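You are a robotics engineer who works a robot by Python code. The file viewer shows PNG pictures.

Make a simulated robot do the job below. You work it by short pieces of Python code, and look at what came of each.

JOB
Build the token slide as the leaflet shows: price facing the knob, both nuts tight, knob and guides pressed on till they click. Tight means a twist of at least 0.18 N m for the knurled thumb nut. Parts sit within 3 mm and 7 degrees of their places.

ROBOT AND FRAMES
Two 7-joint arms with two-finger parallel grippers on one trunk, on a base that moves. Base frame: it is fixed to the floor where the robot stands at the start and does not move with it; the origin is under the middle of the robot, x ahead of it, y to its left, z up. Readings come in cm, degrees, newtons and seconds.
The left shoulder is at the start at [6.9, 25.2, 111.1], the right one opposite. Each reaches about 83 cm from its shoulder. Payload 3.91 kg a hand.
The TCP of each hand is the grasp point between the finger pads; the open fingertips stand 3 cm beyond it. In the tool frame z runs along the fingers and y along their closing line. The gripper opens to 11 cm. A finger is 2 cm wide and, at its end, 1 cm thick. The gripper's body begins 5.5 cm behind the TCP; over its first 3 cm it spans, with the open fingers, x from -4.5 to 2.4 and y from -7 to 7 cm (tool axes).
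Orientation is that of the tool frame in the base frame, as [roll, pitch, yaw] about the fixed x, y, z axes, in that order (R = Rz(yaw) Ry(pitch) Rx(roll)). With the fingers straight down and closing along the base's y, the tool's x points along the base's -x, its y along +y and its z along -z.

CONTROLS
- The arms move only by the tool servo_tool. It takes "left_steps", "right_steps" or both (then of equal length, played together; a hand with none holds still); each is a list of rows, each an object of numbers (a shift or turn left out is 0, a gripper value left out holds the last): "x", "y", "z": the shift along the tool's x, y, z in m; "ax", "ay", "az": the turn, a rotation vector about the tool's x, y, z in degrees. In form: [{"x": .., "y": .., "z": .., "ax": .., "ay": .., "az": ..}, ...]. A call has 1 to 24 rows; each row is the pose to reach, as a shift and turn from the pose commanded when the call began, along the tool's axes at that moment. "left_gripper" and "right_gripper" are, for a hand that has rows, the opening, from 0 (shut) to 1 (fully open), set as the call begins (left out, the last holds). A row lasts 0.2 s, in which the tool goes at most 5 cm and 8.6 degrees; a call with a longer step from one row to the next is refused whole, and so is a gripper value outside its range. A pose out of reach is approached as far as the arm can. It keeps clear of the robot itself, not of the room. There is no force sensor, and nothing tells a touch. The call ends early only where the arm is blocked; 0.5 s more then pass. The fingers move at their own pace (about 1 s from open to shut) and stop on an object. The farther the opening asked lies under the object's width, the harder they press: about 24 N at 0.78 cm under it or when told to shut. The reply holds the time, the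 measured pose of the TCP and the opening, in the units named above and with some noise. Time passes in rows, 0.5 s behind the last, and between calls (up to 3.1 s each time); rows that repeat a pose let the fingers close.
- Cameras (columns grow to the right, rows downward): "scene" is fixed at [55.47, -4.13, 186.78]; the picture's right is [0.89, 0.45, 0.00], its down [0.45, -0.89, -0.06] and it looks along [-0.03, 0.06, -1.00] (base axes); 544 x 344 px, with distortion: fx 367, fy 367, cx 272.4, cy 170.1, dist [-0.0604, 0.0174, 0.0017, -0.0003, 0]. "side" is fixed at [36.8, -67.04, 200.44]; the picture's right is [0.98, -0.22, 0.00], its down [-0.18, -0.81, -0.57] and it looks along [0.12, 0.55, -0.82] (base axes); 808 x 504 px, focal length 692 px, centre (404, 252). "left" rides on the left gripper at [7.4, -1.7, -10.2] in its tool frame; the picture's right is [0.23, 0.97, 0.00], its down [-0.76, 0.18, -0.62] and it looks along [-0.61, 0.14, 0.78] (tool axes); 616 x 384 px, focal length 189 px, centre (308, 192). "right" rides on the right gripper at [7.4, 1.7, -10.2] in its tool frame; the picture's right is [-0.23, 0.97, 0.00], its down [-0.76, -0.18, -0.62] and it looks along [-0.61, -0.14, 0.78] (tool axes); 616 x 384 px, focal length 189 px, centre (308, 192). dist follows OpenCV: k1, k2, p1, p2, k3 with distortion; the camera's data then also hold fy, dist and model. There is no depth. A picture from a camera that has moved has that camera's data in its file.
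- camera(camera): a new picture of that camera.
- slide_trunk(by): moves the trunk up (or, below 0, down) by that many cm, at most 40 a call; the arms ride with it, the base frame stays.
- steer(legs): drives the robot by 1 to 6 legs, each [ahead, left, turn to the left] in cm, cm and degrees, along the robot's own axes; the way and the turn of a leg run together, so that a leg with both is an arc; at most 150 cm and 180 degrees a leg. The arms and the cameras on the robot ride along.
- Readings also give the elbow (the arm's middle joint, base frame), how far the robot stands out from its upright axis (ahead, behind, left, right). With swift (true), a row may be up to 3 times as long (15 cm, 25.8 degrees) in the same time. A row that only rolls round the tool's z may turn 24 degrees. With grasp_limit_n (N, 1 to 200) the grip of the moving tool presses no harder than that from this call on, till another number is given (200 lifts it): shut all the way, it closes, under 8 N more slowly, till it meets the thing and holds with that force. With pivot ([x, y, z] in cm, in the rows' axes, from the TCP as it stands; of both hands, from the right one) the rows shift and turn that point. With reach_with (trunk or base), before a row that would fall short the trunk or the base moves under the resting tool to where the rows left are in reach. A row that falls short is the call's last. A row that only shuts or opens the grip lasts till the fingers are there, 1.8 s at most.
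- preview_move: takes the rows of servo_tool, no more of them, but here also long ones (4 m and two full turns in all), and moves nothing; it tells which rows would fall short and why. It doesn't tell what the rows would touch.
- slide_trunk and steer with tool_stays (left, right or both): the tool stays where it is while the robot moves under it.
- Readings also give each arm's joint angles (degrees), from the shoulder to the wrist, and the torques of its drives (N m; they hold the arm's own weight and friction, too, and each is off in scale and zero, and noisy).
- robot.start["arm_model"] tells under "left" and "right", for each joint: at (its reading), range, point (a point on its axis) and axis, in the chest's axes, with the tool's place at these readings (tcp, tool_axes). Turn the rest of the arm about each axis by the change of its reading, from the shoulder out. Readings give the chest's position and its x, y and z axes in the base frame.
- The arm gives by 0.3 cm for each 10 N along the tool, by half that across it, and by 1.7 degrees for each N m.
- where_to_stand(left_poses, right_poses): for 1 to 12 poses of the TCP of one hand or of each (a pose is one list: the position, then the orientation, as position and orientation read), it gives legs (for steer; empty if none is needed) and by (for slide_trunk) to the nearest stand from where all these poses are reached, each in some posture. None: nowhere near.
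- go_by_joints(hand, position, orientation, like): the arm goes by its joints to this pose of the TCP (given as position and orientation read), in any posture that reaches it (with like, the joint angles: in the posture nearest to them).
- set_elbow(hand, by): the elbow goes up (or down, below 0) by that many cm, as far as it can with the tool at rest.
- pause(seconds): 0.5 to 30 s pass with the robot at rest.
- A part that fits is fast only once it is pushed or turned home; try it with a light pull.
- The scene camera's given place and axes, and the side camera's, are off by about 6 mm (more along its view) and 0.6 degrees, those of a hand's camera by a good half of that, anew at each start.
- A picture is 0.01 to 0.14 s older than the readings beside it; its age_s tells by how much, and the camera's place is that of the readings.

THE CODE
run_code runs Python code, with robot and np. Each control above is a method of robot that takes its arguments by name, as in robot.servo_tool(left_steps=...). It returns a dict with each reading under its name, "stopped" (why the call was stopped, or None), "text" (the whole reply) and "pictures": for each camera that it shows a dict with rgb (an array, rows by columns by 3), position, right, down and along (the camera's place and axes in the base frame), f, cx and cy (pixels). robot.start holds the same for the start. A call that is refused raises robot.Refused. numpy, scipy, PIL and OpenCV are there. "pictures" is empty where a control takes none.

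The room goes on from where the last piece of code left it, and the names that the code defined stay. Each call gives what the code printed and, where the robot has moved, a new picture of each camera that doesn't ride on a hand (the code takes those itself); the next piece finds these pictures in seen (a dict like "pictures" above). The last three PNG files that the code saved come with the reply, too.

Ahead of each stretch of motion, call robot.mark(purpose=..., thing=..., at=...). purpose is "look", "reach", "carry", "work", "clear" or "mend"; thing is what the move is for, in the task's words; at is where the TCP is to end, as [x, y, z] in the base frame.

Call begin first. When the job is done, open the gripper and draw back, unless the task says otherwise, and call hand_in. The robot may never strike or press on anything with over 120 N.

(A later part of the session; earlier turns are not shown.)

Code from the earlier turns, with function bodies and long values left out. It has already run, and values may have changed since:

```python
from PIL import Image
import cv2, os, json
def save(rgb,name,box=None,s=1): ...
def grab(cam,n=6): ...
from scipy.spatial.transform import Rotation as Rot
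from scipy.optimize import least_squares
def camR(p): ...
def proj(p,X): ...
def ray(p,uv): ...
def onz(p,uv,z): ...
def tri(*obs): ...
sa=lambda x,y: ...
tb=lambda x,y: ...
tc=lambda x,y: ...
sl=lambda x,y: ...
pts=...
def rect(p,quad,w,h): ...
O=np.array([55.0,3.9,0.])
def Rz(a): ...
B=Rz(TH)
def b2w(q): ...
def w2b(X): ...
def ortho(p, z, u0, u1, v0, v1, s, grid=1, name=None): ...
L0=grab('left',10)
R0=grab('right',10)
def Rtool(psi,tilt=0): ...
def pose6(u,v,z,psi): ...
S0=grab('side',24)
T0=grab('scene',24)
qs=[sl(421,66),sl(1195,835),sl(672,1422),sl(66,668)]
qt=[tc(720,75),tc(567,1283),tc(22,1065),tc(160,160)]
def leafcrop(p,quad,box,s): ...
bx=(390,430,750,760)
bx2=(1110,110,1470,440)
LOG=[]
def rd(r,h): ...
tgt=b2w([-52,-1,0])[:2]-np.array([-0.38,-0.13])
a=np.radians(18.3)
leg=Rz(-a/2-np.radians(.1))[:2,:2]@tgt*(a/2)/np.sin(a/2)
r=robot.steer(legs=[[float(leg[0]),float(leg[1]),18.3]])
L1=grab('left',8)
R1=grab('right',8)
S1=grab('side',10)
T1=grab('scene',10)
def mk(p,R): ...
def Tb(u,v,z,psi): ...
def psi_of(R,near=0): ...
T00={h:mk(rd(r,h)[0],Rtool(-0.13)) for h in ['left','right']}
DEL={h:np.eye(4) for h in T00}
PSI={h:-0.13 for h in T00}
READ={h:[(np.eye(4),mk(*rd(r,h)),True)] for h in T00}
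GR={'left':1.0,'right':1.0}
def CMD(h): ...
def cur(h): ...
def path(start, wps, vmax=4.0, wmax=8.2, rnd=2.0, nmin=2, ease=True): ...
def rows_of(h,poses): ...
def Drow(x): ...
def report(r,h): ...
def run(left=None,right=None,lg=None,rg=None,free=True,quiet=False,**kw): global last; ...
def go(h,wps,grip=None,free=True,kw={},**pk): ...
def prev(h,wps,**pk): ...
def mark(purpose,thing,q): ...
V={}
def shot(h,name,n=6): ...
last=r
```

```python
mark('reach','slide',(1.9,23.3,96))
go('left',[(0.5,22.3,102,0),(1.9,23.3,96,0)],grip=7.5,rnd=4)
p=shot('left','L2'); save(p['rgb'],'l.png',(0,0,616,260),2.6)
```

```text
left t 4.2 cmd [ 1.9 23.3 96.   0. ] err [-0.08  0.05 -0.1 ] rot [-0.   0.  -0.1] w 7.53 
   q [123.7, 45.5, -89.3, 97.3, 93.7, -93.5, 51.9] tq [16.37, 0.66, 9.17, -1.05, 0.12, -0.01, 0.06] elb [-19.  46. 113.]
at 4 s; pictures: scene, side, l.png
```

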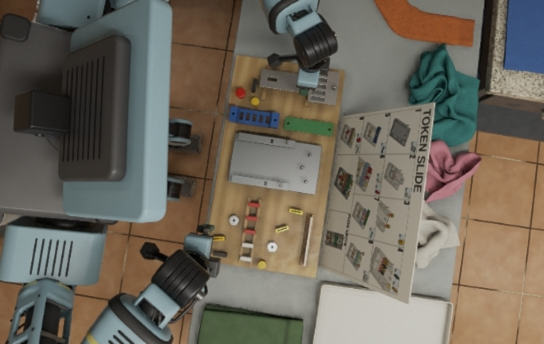

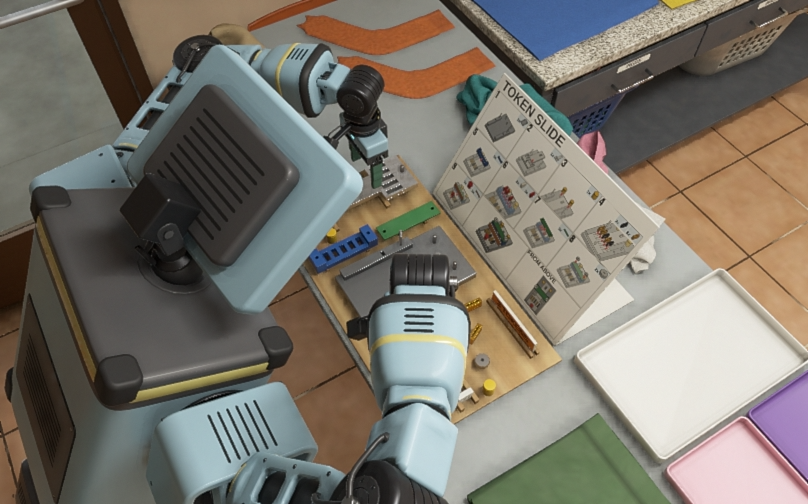

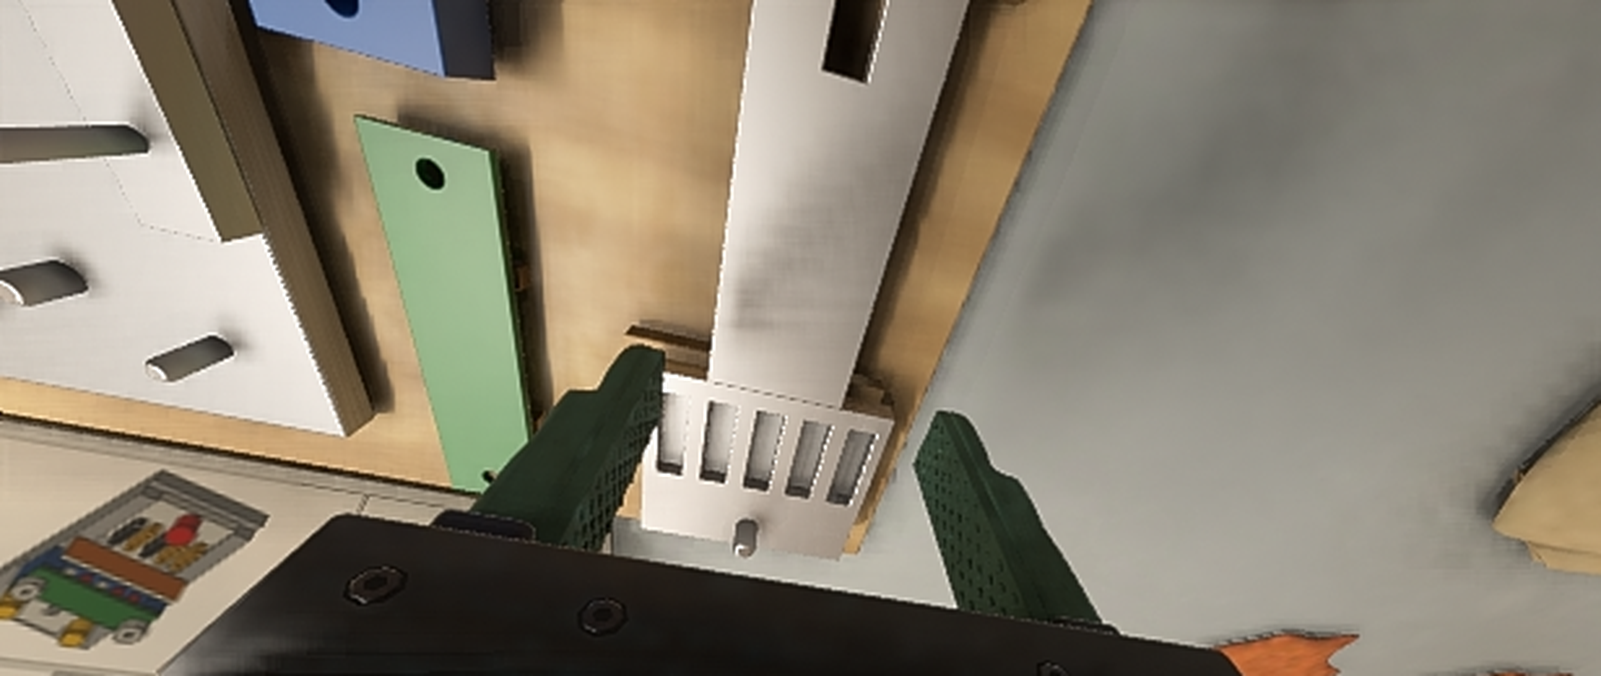

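```python
lib = r'''
from scipy.ndimage import map_coordinates, gaussian_filter1d
import copy
PAR={}; PRI={}
def par(n,v,s=0.5): PAR[n]=float(v); PRI[n]=(float(v),s)
def pars(pre,s=0.5,**kw):
    for k,v in kw.items(): par(pre+'.'+k,v,s)
class G_:
    def __init__(s,P,pre): s.P=P; s.pre=pre
    def __getattr__(s,k): return s.P[s.pre+'.'+k]
def rectE(x0,x1,y0,y1,z):
    c=[(x0,y0,z),(x1,y0,z),(x1,y1,z),(x0,y1,z)]; return [('L',c[i],c[(i+1)%4]) for i in range(4)]
def vertE(x0,x1,y0,y1,z0,z1): return [('L',(x,y,z0),(x,y,z1)) for x in (x0,x1) for y in (y0,y1)]
def boxE(x0,x1,y0,y1,z0,z1,bottom=True):
    return rectE(x0,x1,y0,y1,z1)+vertE(x0,x1,y0,y1,z0,z1)+(rectE(x0,x1,y0,y1,z0) if bottom else [])
def polyE(c,z): return [('L',(*c[i],z),(*c[(i+1)%len(c)],z)) for i in range(len(c))]
def cylE(x,y,r,z0,z1,top=True,bottom=True):
    return [('S',(x,y,z0),(x,y,z1),r,1),('S',(x,y,z0),(x,y,z1),r,-1)]+([('C',(x,y,z1),r)] if top else [])+([('C',(x,y,z0),r)] if bottom else [])
SHAPE={}; PARTS={}
def part(n,shape,u,v,z,a,sz=0.5):
    PARTS[n]=dict(shape=shape,on=None); pars(n,1.0,u=u,v=v); par(n+'.z',z,sz); par(n+'.a',a,5); pars(n,1e-3,rx=0,ry=0)
TB=mk(O,B)
def Tpose(u,v,z,a,rx=0,ry=0):
    R=Rz(np.radians(a))
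    if rx or ry: R=R@Rot.from_rotvec([rx,ry,0],degrees=True).as_matrix()
    return mk([u,v,z],R)
def T6(P,pre):
    g=G_(P,pre); return mk([g.x,g.y,g.z],Rot.from_rotvec([g.ax,g.ay,g.az],degrees=True).as_matrix())
def par6(pre,st,sr): pars(pre,st,x=0,y=0,z=0); pars(pre,sr,ax=0,ay=0,az=0)
FL=np.diag([-1.,1,-1,1])   # tool frame -> upright hand frame (x ahead, y left, z up)
def toolT(P,vn):
    p=V[vn]; return T00[p['hand']]@p['DEL']@T6(P,'v'+vn)
def partT(P,n,vn=None):
    g=G_(P,n); T=Tpose(g.u,g.v,g.z,g.a,g.rx,g.ry); on=PARTS[n]['on']
    if on is None: return TB@T
    if on in ('left','right'):
        if V[vn].get('hand')==on: return toolT(P,vn)@FL@T
        return V[vn]['T'+on]@FL@T
    return partT(P,on,vn)@T
def camT(P,vn):
    p=V[vn]
    if 'hand' in p: return toolT(P,vn)@HE[p['hand']]@T6(P,'he'+p['hand'])
    return mk(p['position'],camR(p).T)@T6(P,'c'+p['cam'])
def camP(P,vn):
    T=camT(P,vn); q=dict(V[vn]); q.update(position=T[:3,3],right=T[:3,0],down=T[:3,1],along=T[:3,2]); return q
def xf(T,X): return np.asarray(X,float)@T[:3,:3].T+T[:3,3]
def epts(e,t,c):
    if e[0]=='L': a=np.array(e[1],float); return a+np.outer(t,np.array(e[2],float)-a)
    if e[0]=='C': return np.array(e[1],float)+e[2]*np.stack([np.cos(2*np.pi*t),np.sin(2*np.pi*t),0*t],1)
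    a=np.array(e[1],float); b=np.array(e[2],float); d=c[:2]-a[:2]; D=np.hypot(*d)
    th=np.arctan2(d[1],d[0])+e[4]*np.arccos(min(1,e[3]/D)); return a+np.outer(t,b-a)+e[3]*np.array([np.cos(th),np.sin(th),0])
def hit(prim,c,X,m=-0.03):
    d=X-c; n=np.linalg.norm(d,axis=1); tmax=1-0.06/n
    with np.errstate(all='ignore'):
        if prim[0]=='B':
            lo=np.array(prim[1:7:2])-m; hi=np.array(prim[2:7:2])+m
            a=(lo-c)/d; b=(hi-c)/d; t0=np.minimum(a,b).max(1); t1=np.maximum(a,b).min(1)
        else:
            _,x,y,r,z0,z1=prim; o=c[:2]-[x,y]; A=(d[:,:2]**2).sum(1); Bq=d[:,:2]@o; C=o@o-(r+m)**2; D=Bq**2-A*C
            s=np.sqrt(np.maximum(D,0)); a=(z0-m-c[2])/d[:,2]; b=(z1+m-c[2])/d[:,2]
            t0=np.maximum((-Bq-s)/A,np.minimum(a,b)); t1=np.where(D>0,np.minimum((-Bq+s)/A,np.maximum(a,b)),-1e9)
    return (t0<t1)&(t0<tmax)&(t1>0)
def geom(P,n): return SHAPE[PARTS[n]['shape']](G_(P,PARTS[n]['shape']))
def fingerprims(w):
    out=[]
    for s in (1,-1):
        for (t,hx,z0,z1) in ((1.1,1.08,-3.1,-0.4),(1.6,1.1,-0.6,3.),(2.4,1.4,3,6)):
            y=sorted([s*(w/2-0.0),s*(w/2+t)]); out.append(('B',-hx,hx,y[0],y[1],z0,z1))
    return out
def samples(P,vn,names,step=2.0,occl=True):
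    p=camP(P,vn); C=p['position']; H,Wd=p['rgb'].shape[:2]; out=[]
    present=V[vn]['parts']; Ts={n:partT(P,n,vn) for n in present}; Gs={n:geom(P,n) for n in present}
    for n in names:
        if n not in present: continue
        T=Ts[n]; c=xf(np.linalg.inv(T),C); E=Gs[n][0]; idx=[];tt=[];XX=[];X2=[]
        for i,e in enumerate(E):
            X=xf(T,epts(e,np.linspace(0,1,17),c)); ok=(X-C)@p['along']>1
            if ok.sum()<2: continue
            uv=proj(p,X[ok]); L=min(np.linalg.norm(np.diff(uv,axis=0),axis=1).sum(),700)
            if L<3.5: continue
            k=max(int(L/step),2) if e[0]!='C' else max(int(L/step),10)
            mg=0 if e[0]=='C' else min(1.2/L,.35); t=mg+(1-2*mg)*(np.arange(k)+.5)/k
            idx+= [i]*k; tt+=list(t); XX.append(epts(e,t,c)); X2.append(epts(e,t+1e-3,c))
        if not idx: continue
        idx=np.array(idx); tt=np.array(tt); X=xf(T,np.vstack(XX)); X2=xf(T,np.vstack(X2))
        uv=proj(p,X); tg=proj(p,X2)-uv; tg/=np.linalg.norm(tg,axis=1)[:,None]+1e-12
        ok=((X-C)@p['along']>1)&(uv[:,0]>3)&(uv[:,0]<Wd-3)&(uv[:,1]>3)&(uv[:,1]<H-3)
        if occl:
            for m in present:
                Ti=np.linalg.inv(Ts[m]); Xl=xf(Ti,X); cl=xf(Ti,C)
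                for pr in Gs[m][1]: ok&=~hit(pr,cl,Xl,-0.03 if (m==n or PARTS[m]['shape'] in('board','base')) else -0.02)
            if 'hand' in p:
                Ti=np.linalg.inv(toolT(P,vn)@FL); Xl=xf(Ti,X); cl=xf(Ti,C)
                if PARTS[n]['shape']!='fing':
                    for pr in fingerprims(p['w']): ok&=~hit(pr,cl,Xl,0.08)
            for poly in p.get('mask',[])+(BODY[p['hand']] if 'hand' in p else []):
                pl=np.float32(poly); ok&=np.array([cv2.pointPolygonTest(pl,(float(a),float(b)),False)<0 for a,b in np.nan_to_num(uv)])
        if ok.any(): out.append(dict(v=vn,n=n,i=idx[ok],t=tt[ok],uv=uv[ok],tg=tg[ok]))
    return out
def search(s,w,gmin=6):
    img=V[s['v']]['rgb'].astype(float); uv=s['uv']; tg=s['tg']; nr=np.stack([-tg[:,1],tg[:,0]],1)
    o=np.arange(-w-1.5,w+1.51,0.125); prof=0
    for k in (-0.7,0,0.7):
        Q=uv[:,None]+o[None,:,None]*nr[:,None]+k*tg[:,None]-0.5
        prof=prof+np.stack([map_coordinates(img[...,c],[Q[...,1],Q[...,0]],order=1,mode='nearest') for c in range(3)],-1)/3
    g=np.linalg.norm(gaussian_filter1d(prof,4,axis=1,order=1,mode='nearest'),axis=2)*8/1.73
    pk=np.zeros_like(g,bool); pk[:,1:-1]=(g[:,1:-1]>=g[:,:-2])&(g[:,1:-1]>g[:,2:]); pk&=(np.abs(o)<=w)[None]
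    sc=np.where(pk,np.sqrt(g)*np.exp(-.5*(o/(w*.8))**2)[None],0); j=sc.argmax(1); a=np.arange(len(j)); j=np.clip(j,1,len(o)-2)
    g0,g1,g2=g[a,j-1],g[a,j],g[a,j+1]; d=o[j]+0.125*np.clip(.5*(g0-g2)/(g0-2*g1+g2-1e-9),-1,1)
    ok=(sc.max(1)>0)&(g1>gmin)
    r={k:(x[ok] if isinstance(x,np.ndarray) else x) for k,x in s.items()}
    r['nr']=nr[ok]; r['obs']=(uv+nr*d[:,None])[ok]; r['wt']=np.clip(g1[ok]/25,0.25,1)
    cnt=np.bincount(r['i'],minlength=1) if ok.any() else np.zeros(1)
    if ok.any(): r['wt']=r['wt']/np.sqrt(np.maximum(1,cnt[r['i']]/8.))
    return r
def resid1(P,s,cams,geo):
    p=cams[s['v']]; T=partT(P,s['n'],s['v']); c=xf(np.linalg.inv(T),p['position']); E=geo[s['n']]
    X=np.empty((len(s['i']),3))
    for i,m in s['grp']: X[m]=epts(E[i],s['t'][m],c)
    return ((proj(p,xf(T,X))-s['obs'])*s['nr']).sum(1)
def deps(s):
    d={PARTS[s['n']]['shape']}; n=s['n']
    while n in PARTS: d.add(n); n=PARTS[n]['on']
    p=V[s['v']]; d|={'v'+s['v'],'he'+p['hand']} if 'hand' in p else {'c'+p['cam']}
    return d
def fit(views,names,free,ws=(3,2,1.5),sig=0.45,verbose=True,extra=None,step=2.0):
    keys=[k for k in PAR if (k in free or k.split('.')[0] in free) and PRI[k][1]>2e-3]
    for w in ws:
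        SS=[search(s,w) for vn in views for s in samples(PAR,vn,names,step)]; SS=[s for s in SS if len(s['i'])]
        for s in SS: s['grp']=[(i,np.where(s['i']==i)[0]) for i in np.unique(s['i'])]; s['dep']=deps(s)
        off=np.r_[0,np.cumsum([len(s['i']) for s in SS])]; wt=np.concatenate([s['wt'] for s in SS])
        def ev(P,sub):
            cams={vn:camP(P,vn) for vn in {SS[j]['v'] for j in sub}}; geo={n:geom(P,n)[0] for n in {SS[j]['n'] for j in sub}}
            return {j:resid1(P,SS[j],cams,geo) for j in sub}
        al=range(len(SS)); r0=ev(PAR,al); r=np.concatenate([r0[j] for j in al]); J=np.zeros((len(r),len(keys)))
        e0=extra(PAR) if extra else np.zeros(0); Je=np.zeros((len(e0),len(keys)))
        for c,k in enumerate(keys):
            sub=[j for j in al if k.split('.')[0] in SS[j]['dep']]; P=dict(PAR); P[k]+=1e-3
            for j,x in ev(P,sub).items(): J[off[j]:off[j+1],c]=(x-r0[j])/1e-3
            if extra: Je[:,c]=(extra(P)-e0)/1e-3
        x0=np.array([PAR[k] for k in keys]); m=np.array([PRI[k][0] for k in keys]); sg=np.array([PRI[k][1] for k in keys]); dx=0*x0
        for it in range(12):
            e=r+J@dx; ww=(wt/sig)**2/(1+(e/max(0.4,w/4))**2)
            A=J.T@(J*ww[:,None])+np.diag(sg**-2.)+Je.T@Je; dx=-np.linalg.solve(A,J.T@(ww*r)+(x0-m)/sg**2+Je.T@e0)
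        for k,x in zip(keys,x0+dx): PAR[k]=float(x)
    sd=np.sqrt(np.diag(np.linalg.inv(A))); e=r+J@dx
    if verbose:
        print('n',len(e),'med|e|',np.median(np.abs(e)).round(2),{vn:np.median(np.abs(np.concatenate([e[off[j]:off[j+1]] for j in al if SS[j]['v']==vn] or [[0]]))).round(2).item() for vn in views})
        g={}
        for k,s_ in zip(keys,sd): g.setdefault(k.split('.')[0],[]).append('%s=%.3f(%.0f)'%(k.split('.')[1],PAR[k],s_*1000))
        for k in g: print('  ',k,' '.join(g[k]))
    return SS
def overlay(vn,names=None,box=None,s=3,name='a.png',both=False,col=(0,255,255)):
    p=V[vn]; H,Wd=p['rgb'].shape[:2]; box=box or (0,0,Wd,H if 'hand' not in p else 250); box=tuple(int(b) for b in box)
    im=np.array(Image.fromarray(p['rgb']).crop(box).resize((int((box[2]-box[0])*s),int((box[3]-box[1])*s)),Image.BICUBIC)); raw=im.copy()
    for q in samples(PAR,vn,p['parts'] if names is None else names,step=5/s):
        for a in (q['uv']-box[:2])*s-.5: cv2.circle(im,(int(round(a[0]*8)),int(round(a[1]*8))),6,col,-1,cv2.LINE_AA,3)
    for x in range(int(np.ceil(box[0]/10)*10),box[2],10 if s>=4 else 20): cv2.putText(im,str(x),(int((x-box[0])*s),12),0,.35,(255,0,255),1); cv2.line(im,(int((x-box[0])*s),0),(int((x-box[0])*s),20),(255,0,255))
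    for y in range(int(np.ceil(box[1]/10)*10),box[3],10 if s>=4 else 20): cv2.putText(im,str(y),(0,int((y-box[1])*s)-2),0,.35,(255,0,255),1); cv2.line(im,(0,int((y-box[1])*s)),(20,int((y-box[1])*s)),(255,0,255))
    if both: im=np.hstack([raw,im]) if both=='h' else np.vstack([raw,im])
    if name: save(im,name)
    return im
'''
open('lib.py','w').write(lib); exec(lib)
def s_board(g): return rectE(-g.l/2,g.l/2,-g.w/2,g.w/2,0),[('B',-g.l/2,g.l/2,-g.w/2,g.w/2,-1,0)]
def s_base(g):  # origin: top face, between the studs
    E=boxE(g.x0,g.x1,-g.w,g.w,-g.t,0,bottom=False); Pm=[('B',g.x0,g.x1,-g.w,g.w,-g.t,0)]
    for s in (1,-1):
        y=sorted([s*g.wi,s*g.w]); E+=boxE(g.r0,g.r1,*y,0,g.rh,bottom=False); Pm.append(('B',g.r0,g.r1,*y,0,g.rh))
        E+=[('L',(g.r0,s*g.wi,0),(g.r1,s*g.wi,0)),('L',(g.r0,y[0],0),(g.r0,y[1],0)),('L',(g.r1,y[0],0),(g.r1,y[1],0))]
        E+=cylE(0,s*g.sy,g.sr,g.rh,g.sh); Pm.append(('C',0,s*g.sy,g.sr,g.rh,g.sh))
        E+=cylE(g.gx,s*g.gy,g.gr,0,g.gh); Pm.append(('C',g.gx,s*g.gy,g.gr,0,g.gh))
        E+=rectE(g.px-g.pl,g.px+g.pl,s*g.py-g.pw,s*g.py+g.pw,g.rh)
    E+=cylE(g.cx,0,g.cr,0,g.ch); Pm.append(('C',g.cx,0,g.cr,0,g.ch))
    return E,Pm
def s_slide(g): # origin: top face, slot centre; +x towards the tail's end
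    c=[(g.x1,-g.wt),(g.x1,g.wt),(g.xs,g.wt),(g.xs,g.wh),(g.x0,g.wh),(g.x0,-g.wh),(g.xs,-g.wh),(g.xs,-g.wt)]
    E=polyE(c,0)+polyE(c,-g.t)+[('L',(*a,0),(*a,-g.t)) for a in c]+rectE(-g.sl,g.sl,-g.sw,g.sw,0)
    for k in range(-2,3): E+=rectE(g.px-g.pl,g.px+g.pl,k*g.pp-g.pw,k*g.pp+g.pw,0)
    E+=cylE(g.kx,0,g.kr,0,g.kh)
    return E,[('B',g.xs-.1,g.x1,-g.wt,g.wt,-g.t,0),('B',g.x0,g.xs,-g.wh,g.wh,-g.t,0),('C',g.kx,0,g.kr,0,g.kh)]
def s_cover(g): # origin: top face centre; long along y
    return boxE(-g.w,g.w,-g.l,g.l,-g.t,0)+[('C',(0,s*g.hy,0),g.hr) for s in (1,-1)],[('B',-g.w,g.w,-g.l,g.l,-g.t,0)]
def s_block(g): # origin: centre, at the height of the ends' tops; long along y
    E=rectE(-g.w,g.w,-g.l,g.l,-g.h)+vertE(-g.w,g.w,-g.l,g.l,-g.h,0)+rectE(-g.w,g.w,-g.li,g.li,-g.d)+vertE(-g.w,g.w,-g.li,g.li,-g.d,0); Pm=[('B',-g.w,g.w,-g.l,g.l,-g.h,-g.d)]
    for s in (1,-1):
        y=sorted([s*g.li,s*g.l]); E+=rectE(-g.w,g.w,*y,0)+[('C',(0,s*g.hy,0),g.hr)]; Pm.append(('B',-g.w,g.w,*y,-g.d-.1,0))
    for k in range(-2,3): E+=rectE(g.px-g.pl,g.px+g.pl,k*g.pp-g.pw,k*g.pp+g.pw,-g.d)
    return E,Pm
def s_guide(g): return cylE(0,0,g.r,0,g.h),[('C',0,0,g.r,0,g.h)]
def s_nut(g): return cylE(0,0,g.r,0,g.h)+[('C',(0,0,g.h),g.hr)],[('C',0,0,g.r,0,g.h)]
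def s_knob(g): return cylE(0,0,g.r,g.h1,g.h)+cylE(0,0,g.r0,0,g.h1,top=False),[('C',0,0,g.r,g.h1,g.h),('C',0,0,g.r0,0,g.h1)]
def s_ins(g): return boxE(-g.l,g.l,-g.w,g.w,0,g.h),[('B',-g.l,g.l,-g.w,g.w,0,g.h)]
def s_dog(g): # origin: top centre
    return boxE(-g.l,g.l,-g.w,g.w,-g.t,0),[('B',-g.l,g.l,-g.w,g.w,-g.t,0)]
SHAPE.update(Board=s_board,Base=s_base,Slide=s_slide,Cover=s_cover,Block=s_block,Guide=s_guide,Nut=s_nut,Knob=s_knob,Ins=s_ins,Dog=s_dog)
pars('Board',l=31,w=58.3)
pars('Base',x0=-14.4,x1=9.5,w=6.65,t=1.8,wi=4.75,r0=-13.4,r1=2.1,rh=1.4,sy=5.7,sr=.3,sh=5.8,gx=6.5,gy=3.7,gr=.4,gh=1.7,px=-4.1,pl=.3,py=5.75,pw=.55,cx=4.9,cr=.4,ch=1.2)
pars('Slide',x1=3.2,wt=2.6,xs=-10.5,wh=4.65,x0=-18.4,t=1.3,sl=1.3,sw=.5,px=-13.2,pl=1.85,pp=1.8,pw=.55,kx=-17.3,kr=.4,kh=1.3)
pars('Cover',w=1.85,l=6.65,t=.5,hy=5.7,hr=.37)
pars('Block',w=2.05,l=6.65,li=4.7,h=2.6,d=1.0,hy=5.7,hr=.37,px=0,pl=.95,pp=1.8,pw=.55)
pars('Guide',r=1.05,h=3.0); pars('Nut',r=1.35,h=1.9,hr=.3); pars('Knob',r=1.35,h=3.0,h1=2.2,r0=1.1); pars('Ins',l=1.8,w=.5,h=1.6); pars('Dog',l=1.55,w=.5,t=.6)
ZB=85.4
part('board','Board',-2.35,.2,ZB,0);part('base','Base',0,.15,87.3,0);part('slide','Slide',-6.7,23.25,87.7,180)
part('cover','Cover',5.13,11.65,87.1,-90);part('block','Block',-9.9,11.7,89.05,-90)
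part('g1','Guide',-10.34,16.07,ZB,0);part('g2','Guide',-1.93,-27.0,ZB,0);part('knob','Knob',-14.73,17.86,ZB,0)
part('n1','Nut',-11.17,-16.67,ZB,0);part('n2','Nut',.07,-22.2,ZB,0)
part('k1','Ins',-11.3,20.7,ZB,88);part('k2','Ins',-13.5,-26.1,ZB,0);part('b1','Ins',5,-11.85,ZB,-4);part('b2','Ins',1.95,-17.1,ZB,26);part('b3','Ins',-14.7,-22.1,ZB,10)
for i,v in enumerate([-11.6,-15.25,-18.9,-22.55,-26.2]): part('d%d'%(i+1),'Dog',-6.45,v,88.0,0)
for n in ['g1','g2','knob','n1','n2']: PRI[n+'.a']=(0,1e-3)
for n in ['g1','g2','knob','n1','n2','k1','k2','b1','b2','b3']:
    PARTS[n]['on']='board'; par(n+'.u',PAR[n+'.u']+2.35,1); par(n+'.v',PAR[n+'.v']-.2,1); par(n+'.z',0,1e-3)
def he(pos,rt,dn,al):
    U,_,Vt=np.linalg.svd(np.array([rt,dn,al]).T); return mk(pos,U@Vt)
HE={}
for h in ['left','right']:
    Ts=[np.linalg.inv(V[n]['meas'])@mk(V[n]['position'],camR(V[n]).T) for n in V if V[n].get('hand')==h]
    Ts.append(np.linalg.inv(mk(*rd(robot.start,h)))@mk(robot.start['pictures'][h]['position'],camR(robot.start['pictures'][h]).T))
    HE[h]=mk(np.mean([T[:3,3] for T in Ts],0),Rot.from_matrix([T[:3,:3] for T in Ts]).mean().as_matrix()); print(h,[T[:3,3] for T in Ts],HE[h])
    par6('he'+h,0.3,0.35)
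for c in ['scene','side']: par6('c'+c,0.7,0.6)
BODY={'left':[[(40,262),(125,194),(468,244),(520,305),(616,384),(0,384),(0,270)]],'right':[[(616,384),(520,258),(480,197),(450,197),(150,244),(100,300),(0,384)]]}
ALL=list(PARTS)
for n,p,h in (('L0',L0,'left'),('R0',R0,'right')):
    p=dict(p); p['hand']=h; p['meas']=mk(*rd(robot.start,h)); p['DEL']=np.linalg.inv(T00[h])@p['meas']; p['w']=10.98; V[n]=p
for n,p,c in (('S0',S0,'side'),('T0',T0,'scene'),('T1',T1,'scene'),('S1',S1,'side')): p=dict(p); p['cam']=c; V[n]=p
V['S0']['mask']=[[(260,170),(310,170),(310,222),(280,222)],[(290,270),(310,257),(362,275),(374,340),(360,420),(260,420)]]
V['T0']['mask']=[[(170,30),(240,30),(239,85),(215,110),(170,110)]]; V['T1']['mask']=[[(170,0),(250,0),(250,60),(222,130),(170,130)],[(180,220),(225,220),(225,290),(180,290)]]
V['S1']['mask']=[[(360,180),(300,262),(200,200),(250,100)],[(385,250),(462,250),(475,340),(460,440),(370,440),(345,315)]]
for n in V:
    V[n]['parts']=list(ALL)
    if 'hand' in V[n]: par6('v'+n,0.1,0.1)
overlay('L2',s=2.6,name='a.png');overlay('R1',box=(250,0,616,230),s=4.3,name='b.png');overlay('S0',box=(260,140,580,450),s=4.5,name='c.png')
```

```text
left [array([  7.5 ,  -1.77, -10.19]), array([  7.34,  -1.78, -10.23]), array([  7.44,  -1.76, -10.38])] [[  0.23  -0.76  -0.61   7.43]
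 [  0.97   0.18   0.14  -1.77]
 [  0.    -0.62   0.78 -10.27]
 [  0.     0.     0.     1.  ]]
right [array([  7.44,   1.59, -10.23]), array([  7.44,   1.73, -10.08])] [[ -0.23  -0.76  -0.61   7.44]
 [  0.97  -0.18  -0.14   1.66]
 [ -0.    -0.62   0.78 -10.15]
 [  0.     0.     0.     1.  ]]
at 4 s; pictures: a.png, b.png, c.png
```

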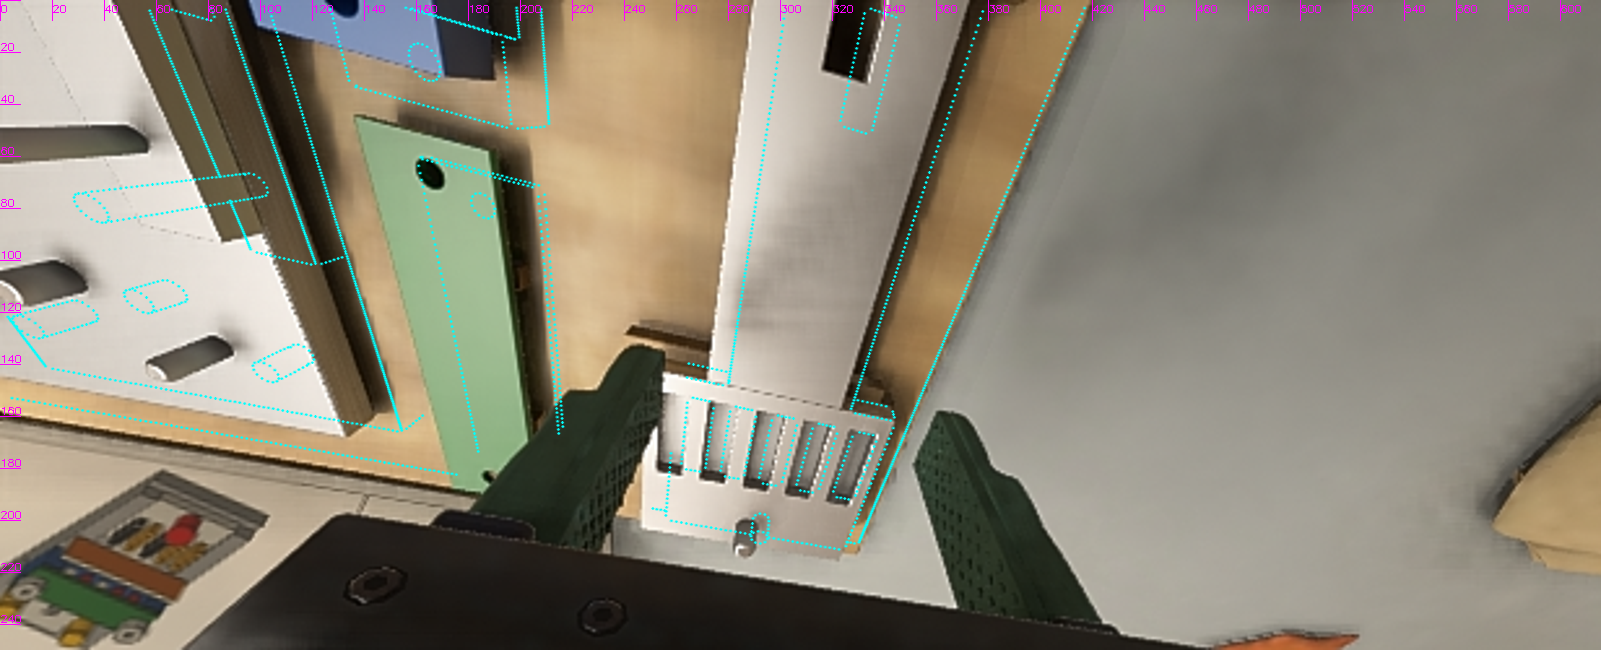

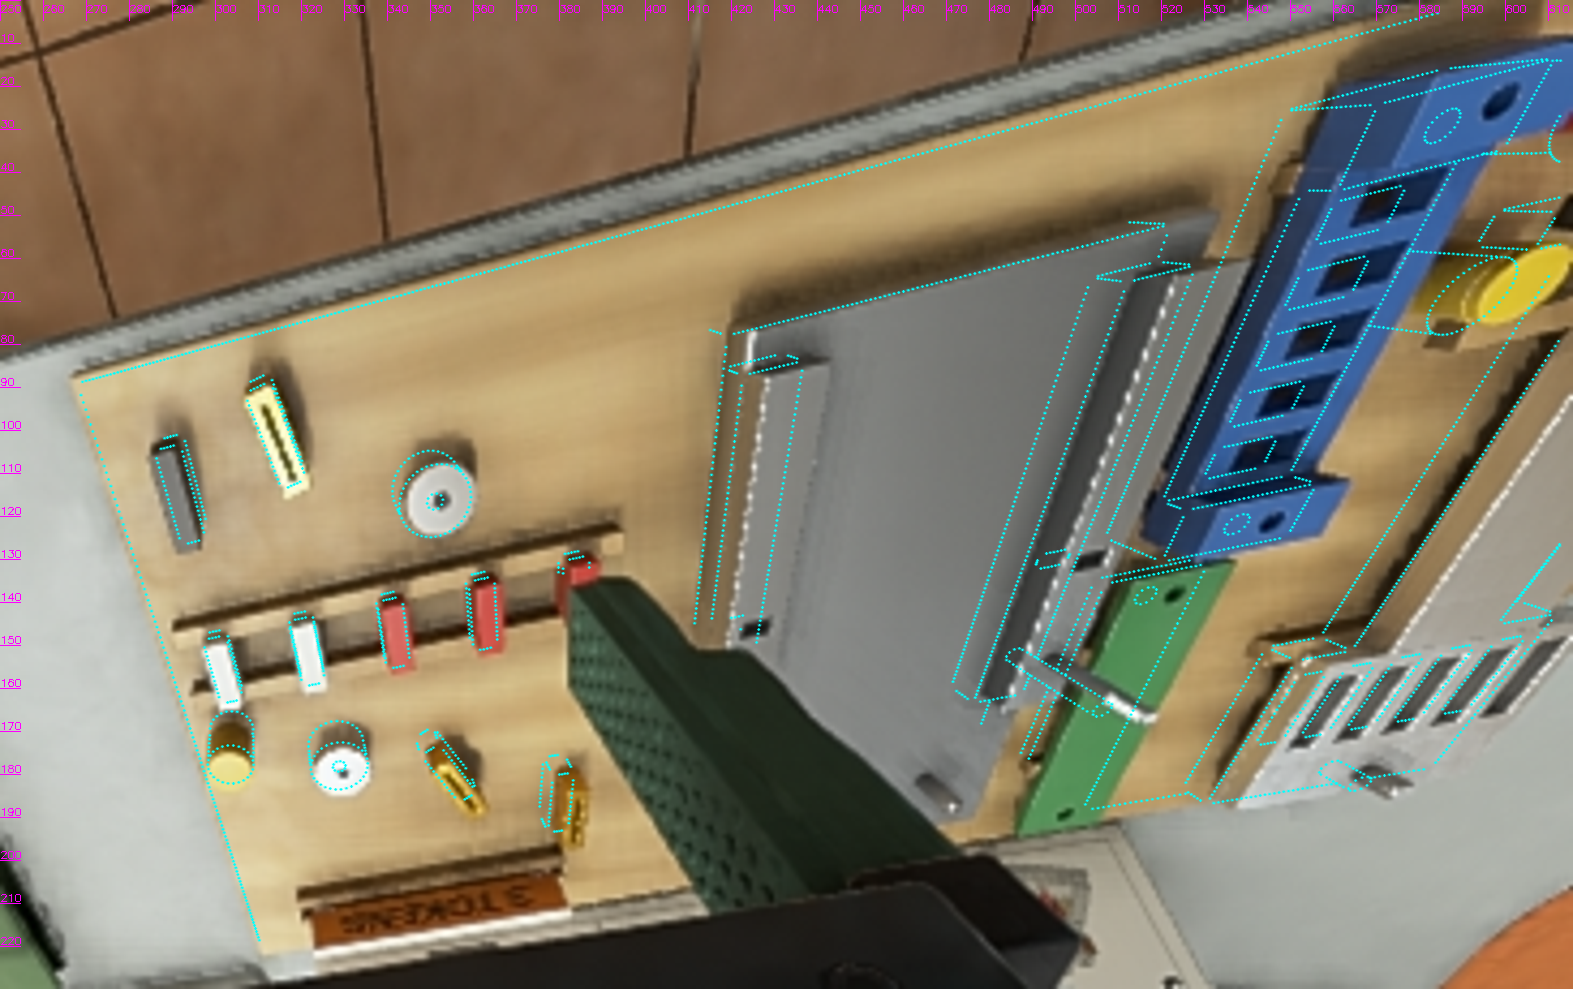

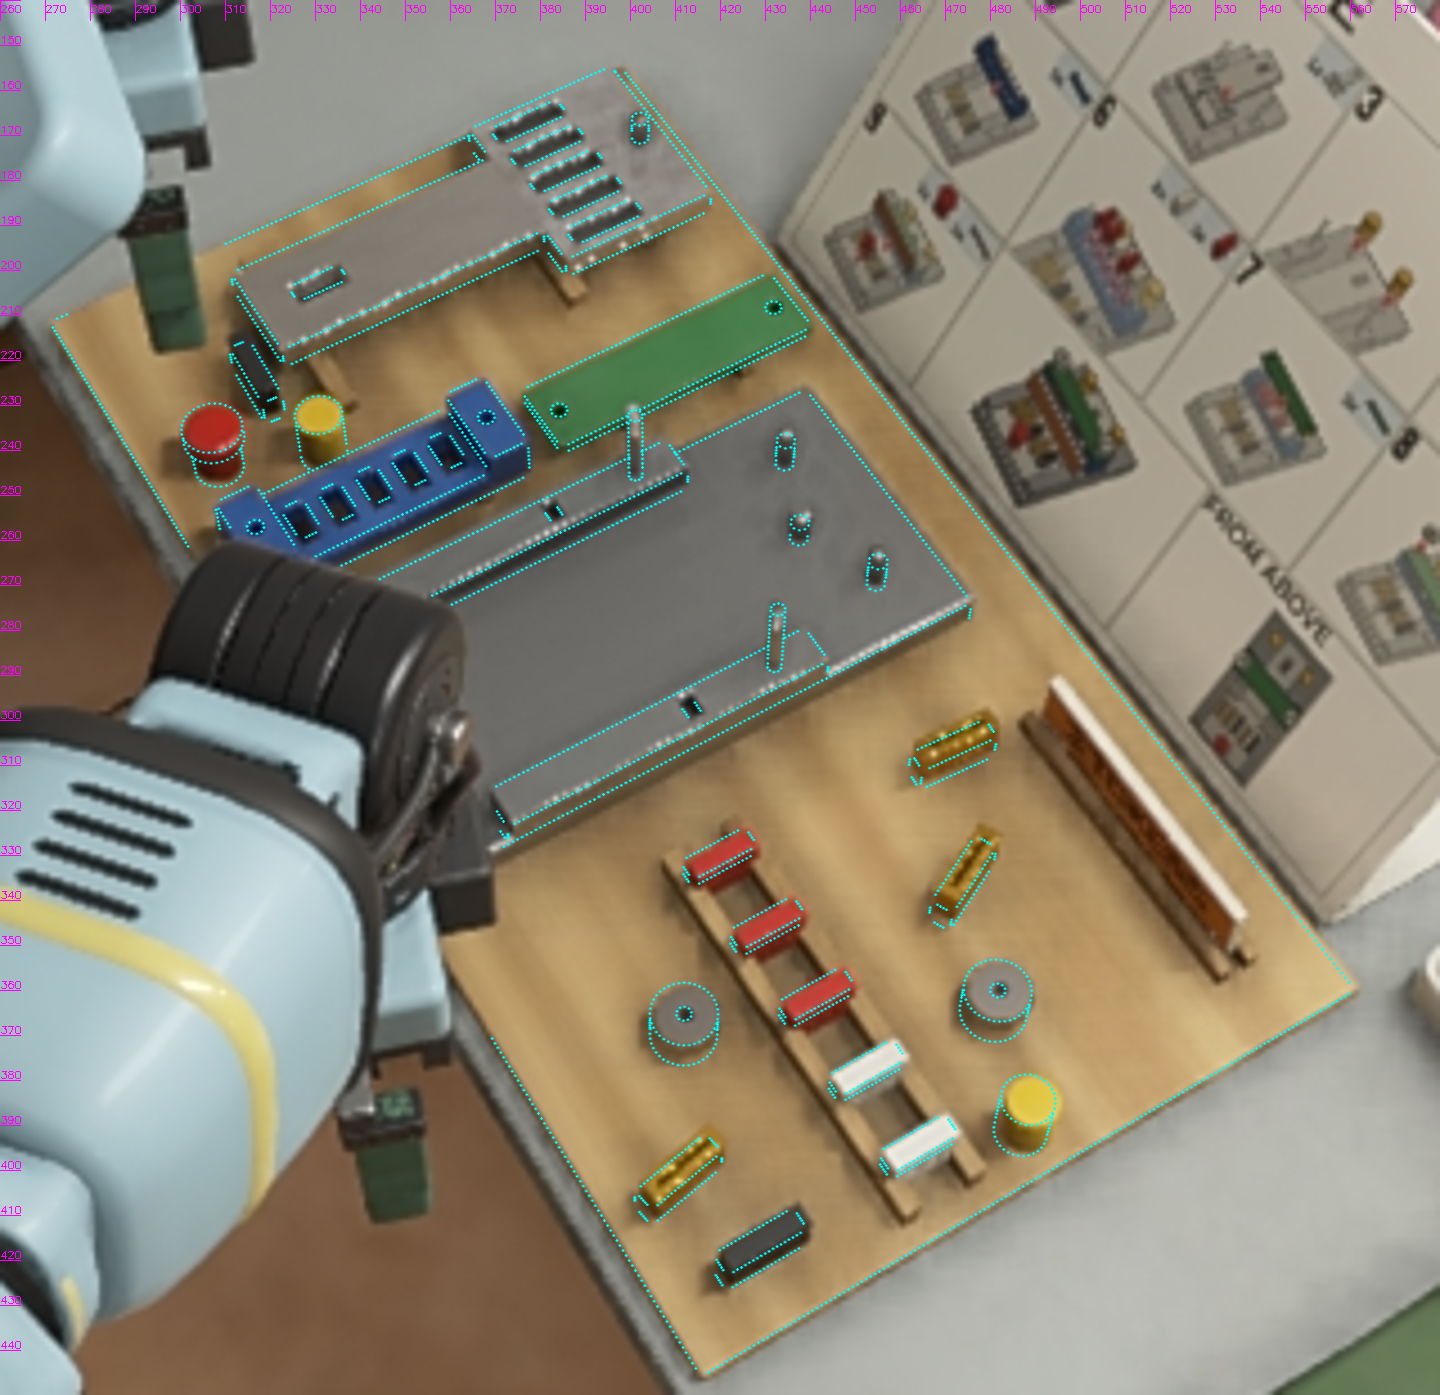

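```python
OBS={}
for k,(a,b) in pts.items():
    if not k.startswith('leaf'): OBS[k]={'S0':a,'T0':b}
def addo(vn,x0,y0,s,**d):
    for k,(x,y) in d.items(): OBS.setdefault(k.replace('_',' '),{})[vn]=(x0+x/s,y0+y/s)
addo('L2',0,0,2.6,green_h1=(430,173),green_h2=(489,476),base_fl=(343,435),board_fl=(858,552),sl_fl=(840,559),sl_fr=(641,527),gr_nr=(356,115))
addo('R1',250,0,4.3,board_nr=(69,374),nut1=(440,499),nut2=(343,773),blue_h1=(1500,101),blue_h2=(1271,521),green_h1=(1174,594),green_h2=(1065,814),g1=(1523,284),g2=(229,766),base_fl=(972,815),sl_fr=(1240,806))
addo('R0',270,0,4.5,board_nr=(65,732),nut1=(393,742),nut2=(377,955),blue_h1=(1346,157),blue_h2=(1272,536),green_h1=(1202,602),green_h2=(1171,813),g1=(1480,260),g2=(272,981),sl_fr=(1388,767))
addo('L0',60,60,4.5,board_nr=(79,213),board_nl=(1556,60),nut1=(436,365),blue_h1=(1081,199),blue_h2=(1111,474),green_h1=(1118,517),green_h2=(1136,684),g1=(1204,324),knob=(1250,203),base_fl=(1045,677),slot=(1371,388))
addo('L1',0,0,2,board_nr=(80,25),board_nl=(825,219),nut1=(284,179),nut2=(260,288),blue_h1=(635,211),blue_h2=(605,330),green_h1=(599,349),green_h2=(581,423),g1=(665,280),knob=(701,237),g2=(186,263))
addo('S0',260,140,4.5,board_nl=(50,322),sl_fr=(710,198),gr_nr=(565,448))
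addo('T0',195,45,6,sl_fl=(868,165),sl_fr=(843,362),gr_nr=(531,507))
camkeys=[k for k in PAR if k.split('.')[0] in ['heleft','heright','cscene','cside']+['v'+n for n in V]]
nm=list(OBS); X0=np.array([tri(*[(camP(PAR,v),np.array(uv)) for v,uv in OBS[k].items()])[0] for k in nm])
def f(x):
    P=dict(PAR); P.update(zip(camKeys,x[:len(camKeys)])); X=x[len(camKeys):].reshape(-1,3); C={v:camP(P,v) for v in V}
    return np.concatenate([(proj(C[v],X[i])-uv)/0.4 for i,k in enumerate(nm) for v,uv in OBS[k].items()]+[[(P[k]-PRI[k][0])/PRI[k][1] for k in camKeys]])
camKeys=camkeys
s_=least_squares(f,np.r_[[PAR[k] for k in camKeys],X0.ravel()],loss='soft_l1')
PAR.update(zip(camKeys,s_.x[:len(camKeys)])); X=s_.x[len(camKeys):].reshape(-1,3)
for pre in ['heleft','heright','cscene','cside']+['v'+n for n in V if 'hand' in V[n]]: print(pre,np.array([PAR[pre+'.'+a] for a in ['x','y','z','ax','ay','az']]))
W2={}
for i,k in enumerate(nm): W2[k]=w2b(X[i]); print(k,W2[k],{v:np.linalg.norm(proj(camP(PAR,v),X[i])-uv).round(1).item() for v,uv in OBS[k].items()})
```

```text
heleft [ 0.16  0.11  0.57 -0.33 -0.09 -0.01]
heright [-0.04  0.13 -0.06  0.04  0.19  0.13]
cscene [-0.12 -0.08 -0.46  0.04 -0.23 -0.17]
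cside [-0.25  0.23  0.2   0.34 -0.13  0.1 ]
vL1 [ 0.02  0.04  0.04  0.01  0.01 -0.01]
vR1 [-0.01  0.04 -0.04 -0.02 -0.02  0.01]
vL2 [ 0.03 -0.    0.06 -0.02  0.02 -0.  ]
vL0 [-0.12 -0.02 -0.09  0.01 -0.05  0.02]
vR0 [ 0.01 -0.04  0.02 -0.    0.02 -0.01]
board nr [-18.3  -28.64  87.12] {'S0': 0.2, 'T0': 0.3, 'R1': 0.1, 'R0': 0.6, 'L0': 0.1, 'L1': 0.1}
board fr [ 12.46 -28.54  86.78] {'S0': 0.1, 'T0': 0.1}
board fl [12.34 28.98 87.16] {'S0': 0.1, 'T0': 0.1, 'L2': 0.0}
base fr [ 8.72 -6.33 89.13] {'S0': 0.1, 'T0': 0.2}
base fl [ 8.7   6.61 89.3 ] {'S0': 0.5, 'T0': 0.7, 'L2': 0.4, 'R1': 0.5, 'L0': 0.3}
green h1 [-1.16 11.54 88.66] {'S0': 0.3, 'T0': 0.3, 'L2': 0.0, 'R1': 0.1, 'R0': 0.1, 'L0': 0.0, 'L1': 0.3}
green h2 [10.11 11.49 88.73] {'S0': 0.1, 'T0': 0.1, 'L2': 0.3, 'R1': 0.2, 'R0': 0.2, 'L0': 0.2, 'L1': 0.9}
blue h1 [-16.07  11.57  90.62] {'S0': 0.1, 'T0': 0.1, 'R1': 0.2, 'R0': 0.1, 'L0': 0.1, 'L1': 0.1}
blue h2 [-4.75 11.51 90.66] {'S0': 0.3, 'T0': 0.2, 'R1': 0.1, 'R0': 0.1, 'L0': 0.2, 'L1': 0.1}
nut1 [-11.62 -16.56  88.91] {'S0': 0.3, 'T0': 0.2, 'R1': 0.2, 'R0': 0.2, 'L0': 0.2, 'L1': 0.0}
nut2 [ -0.49 -21.95  88.81] {'S0': 0.1, 'T0': 0.1, 'R1': 0.4, 'R0': 0.2, 'L1': 1.0}
knob [-15.18  17.64  89.9 ] {'S0': 0.1, 'T0': 0.2, 'L0': 0.1, 'L1': 0.3}
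g1 [-10.85  15.83  90.08] {'S0': 0.1, 'T0': 0.0, 'R1': 0.2, 'R0': 0.1, 'L0': 0.3, 'L1': 0.2}
g2 [ -2.47 -26.76  89.72] {'S0': 0.4, 'T0': 0.0, 'R1': 0.4, 'R0': 0.8, 'L1': 0.2}
slot [-7.33 22.82 89.64] {'S0': 0.3, 'T0': 0.3, 'L0': 0.2}
sl fl [10.66 27.34 89.63] {'L2': 0.0, 'T0': 0.1}
sl fr [10.67 18.17 89.66] {'L2': 0.2, 'R1': 1.0, 'R0': 0.1, 'S0': 1.1, 'T0': 0.3}
gr nr [-2.11  9.74 88.48] {'L2': 0.1, 'S0': 0.7, 'T0': 0.3}
board nl [-18.39  28.66  87.54] {'L0': 0.2, 'L1': 0.8, 'S0': 0.2}
at 4 s; pictures: none, as the robot has not moved
```

```python
def setp(n,**kw):
    for k,v in kw.items(): PAR[n+'.'+k]=float(v); PRI[n+'.'+k]=(float(v),PRI[n+'.'+k][1])
for k in list(PAR):
    n,a=k.split('.')
    if n in ('Board','Base','Slide','Cover','Block','Dog') and a in ('l','w','x0','x1','wi','r0','r1','sy','gx','gy','px','py','cx','wt','xs','wh','pp','kx','hy','li'): setp(n,**{a:PAR[k]*0.988})
setp('board',u=-2.95,v=.15,z=87.1); setp('base',u=-.65,v=.12,z=89.1); setp('slide',u=-7.3,v=22.8,z=89.55); setp('cover',u=4.47,v=11.5,z=88.7); setp('block',u=-10.4,v=11.54,z=90.6)
for n in ['g1','g2','knob','n1','n2','k1','k2','b1','b2','b3']: setp(n,u=PAR[n+'.u']*.988,v=PAR[n+'.v']*.988)
for i in range(5): setp('d%d'%(i+1),u=-7.0,v=PAR['d%d.v'%(i+1)]*.99,z=89.6)
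setp('Guide',h=2.8);setp('Knob',h=2.8,h1=2.0);setp('Nut',h=1.8)
VS=['S0','T0','T1','L0','R0','L1','R1','L2']; CAM=['heleft','heright','cscene','cside']+['v'+n for n in VS]
SS=fit(VS,['board','base','slide','cover','block','g1','g2','n1','n2'],CAM+ALL,ws=(5,4,3),verbose=False)
SS=fit(VS,ALL,CAM+ALL+list(SHAPE),ws=(3,2.5,2,1.5,1.5))
overlay('L2',box=(0,0,400,230),s=4,name='a.png');overlay('R1',box=(250,0,616,230),s=4.3,name='b.png');overlay('L1',box=(30,0,420,230),s=4,name='c.png')
```

```text
n 13793 med|e| 0.17 {'S0': 0.19, 'T0': 0.22, 'T1': 0.21, 'L0': 0.17, 'R0': 0.18, 'L1': 0.15, 'R1': 0.15, 'L2': 0.17}
   Board l=30.643(83) w=57.533(150)
   Base x0=-14.036(39) x1=9.511(31) w=6.666(18) t=1.800(500) wi=4.692(16) r0=-12.932(35) r1=2.166(13) rh=1.343(13) sy=5.686(17) sr=0.281(4) sh=5.872(32) gx=6.479(21) gy=3.609(15) gr=0.383(6) gh=1.477(29) px=-3.966(20) pl=0.317(14) py=5.671(30) pw=0.492(27) cx=4.988(18) cr=0.489(6) ch=0.961(28)
   Slide x1=3.188(25) wt=2.489(10) xs=-10.344(33) wh=4.601(16) x0=-18.122(56) t=1.142(14) sl=1.305(18) sw=0.573(7) px=-12.939(39) pl=1.834(9) pp=1.785(6) pw=0.505(5) kx=-16.932(52) kr=0.457(10) kh=1.515(33)
   Cover w=1.781(10) l=6.645(23) t=0.581(30) hy=5.681(22) hr=0.330(10)
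   Block w=1.984(7) l=6.656(18) li=4.669(15) h=2.646(27) d=1.262(10) hy=5.700(17) hr=0.343(7) px=-0.012(9) pl=0.996(7) pp=1.794(6) pw=0.508(5)
   Guide r=1.020(7) h=2.536(25)
   Nut r=1.243(9) h=1.444(25) hr=0.270(10)
   Knob r=1.263(18) h=2.667(83) h1=1.842(61) r0=1.050(18)
   Ins l=1.775(8) w=0.490(5) h=1.980(18)
   Dog l=1.480(8) w=0.501(4) t=0.000(12)
   board u=-3.009(155) v=-0.039(156) z=87.370(133) a=0.069(163)
   base u=-0.766(155) v=0.039(155) z=89.255(131) a=-0.031(163)
   slide u=-7.235(162) v=22.697(161) z=89.397(132) a=180.051(165)
   cover u=4.523(162) v=11.470(162) z=88.525(132) a=-90.027(188)
   block u=-10.409(152) v=11.489(152) z=90.483(130) a=-90.047(167)
   g1 u=-7.804(30) v=15.866(48)
   g2 u=0.538(27) v=-26.869(73)
   knob u=-12.170(39) v=17.599(55)
   n1 u=-8.642(30) v=-16.564(48)
   n2 u=2.535(26) v=-22.030(61)
   k1 u=-8.785(32) v=20.496(58) a=86.285(569)
   k2 u=-10.927(36) v=-25.997(70) a=0.220(461)
   b1 u=7.410(33) v=-11.744(38) a=-4.318(763)
   b2 u=4.451(28) v=-16.925(49) a=26.181(734)
   b3 u=-12.053(37) v=-21.942(60) a=11.786(516)
   d1 u=-6.897(158) v=-11.730(156) z=89.723(132) a=0.088(973)
   d2 u=-6.915(160) v=-15.299(158) z=89.718(131) a=0.125(708)
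   d3 u=-6.904(164) v=-18.894(161) z=89.716(131) a=0.369(689)
   d4 u=-6.937(167) v=-22.462(164) z=89.744(131) a=-0.037(602)
   d5 u=-6.916(172) v=-26.048(168) z=89.726(131) a=0.144(609)
   heleft x=0.106(156) y=0.042(151) z=0.637(143) ax=-0.296(78) ay=-0.149(116) az=-0.028(137)
   heright x=-0.003(165) y=-0.029(158) z=-0.157(153) ax=-0.153(82) ay=-0.050(122) az=0.090(140)
   cscene x=0.031(333) y=-0.619(269) z=-0.469(246) ax=-0.297(134) ay=-0.316(182) az=-0.194(161)
   cside x=-0.199(285) y=-0.549(214) z=-0.000(331) ax=-0.012(72) ay=-0.122(115) az=0.124(140)
   vL1 x=0.057(64) y=0.047(64) z=0.097(61) ax=0.062(65) ay=-0.014(73) az=-0.069(60)
   vR1 x=0.004(75) y=0.020(74) z=-0.065(70) ax=0.022(72) ay=0.015(74) az=-0.003(71)
   vL2 x=0.030(73) y=0.048(74) z=0.088(65) ax=0.057(70) ay=-0.004(76) az=0.080(63)
   vL0 x=-0.131(70) y=-0.074(70) z=-0.133(62) ax=-0.112(64) ay=-0.006(75) az=-0.004(60)
   vR0 x=0.009(75) y=-0.018(74) z=0.053(70) ax=-0.020(72) ay=-0.029(74) az=0.011(71)
at 4 s; pictures: a.png, b.png, c.png
```

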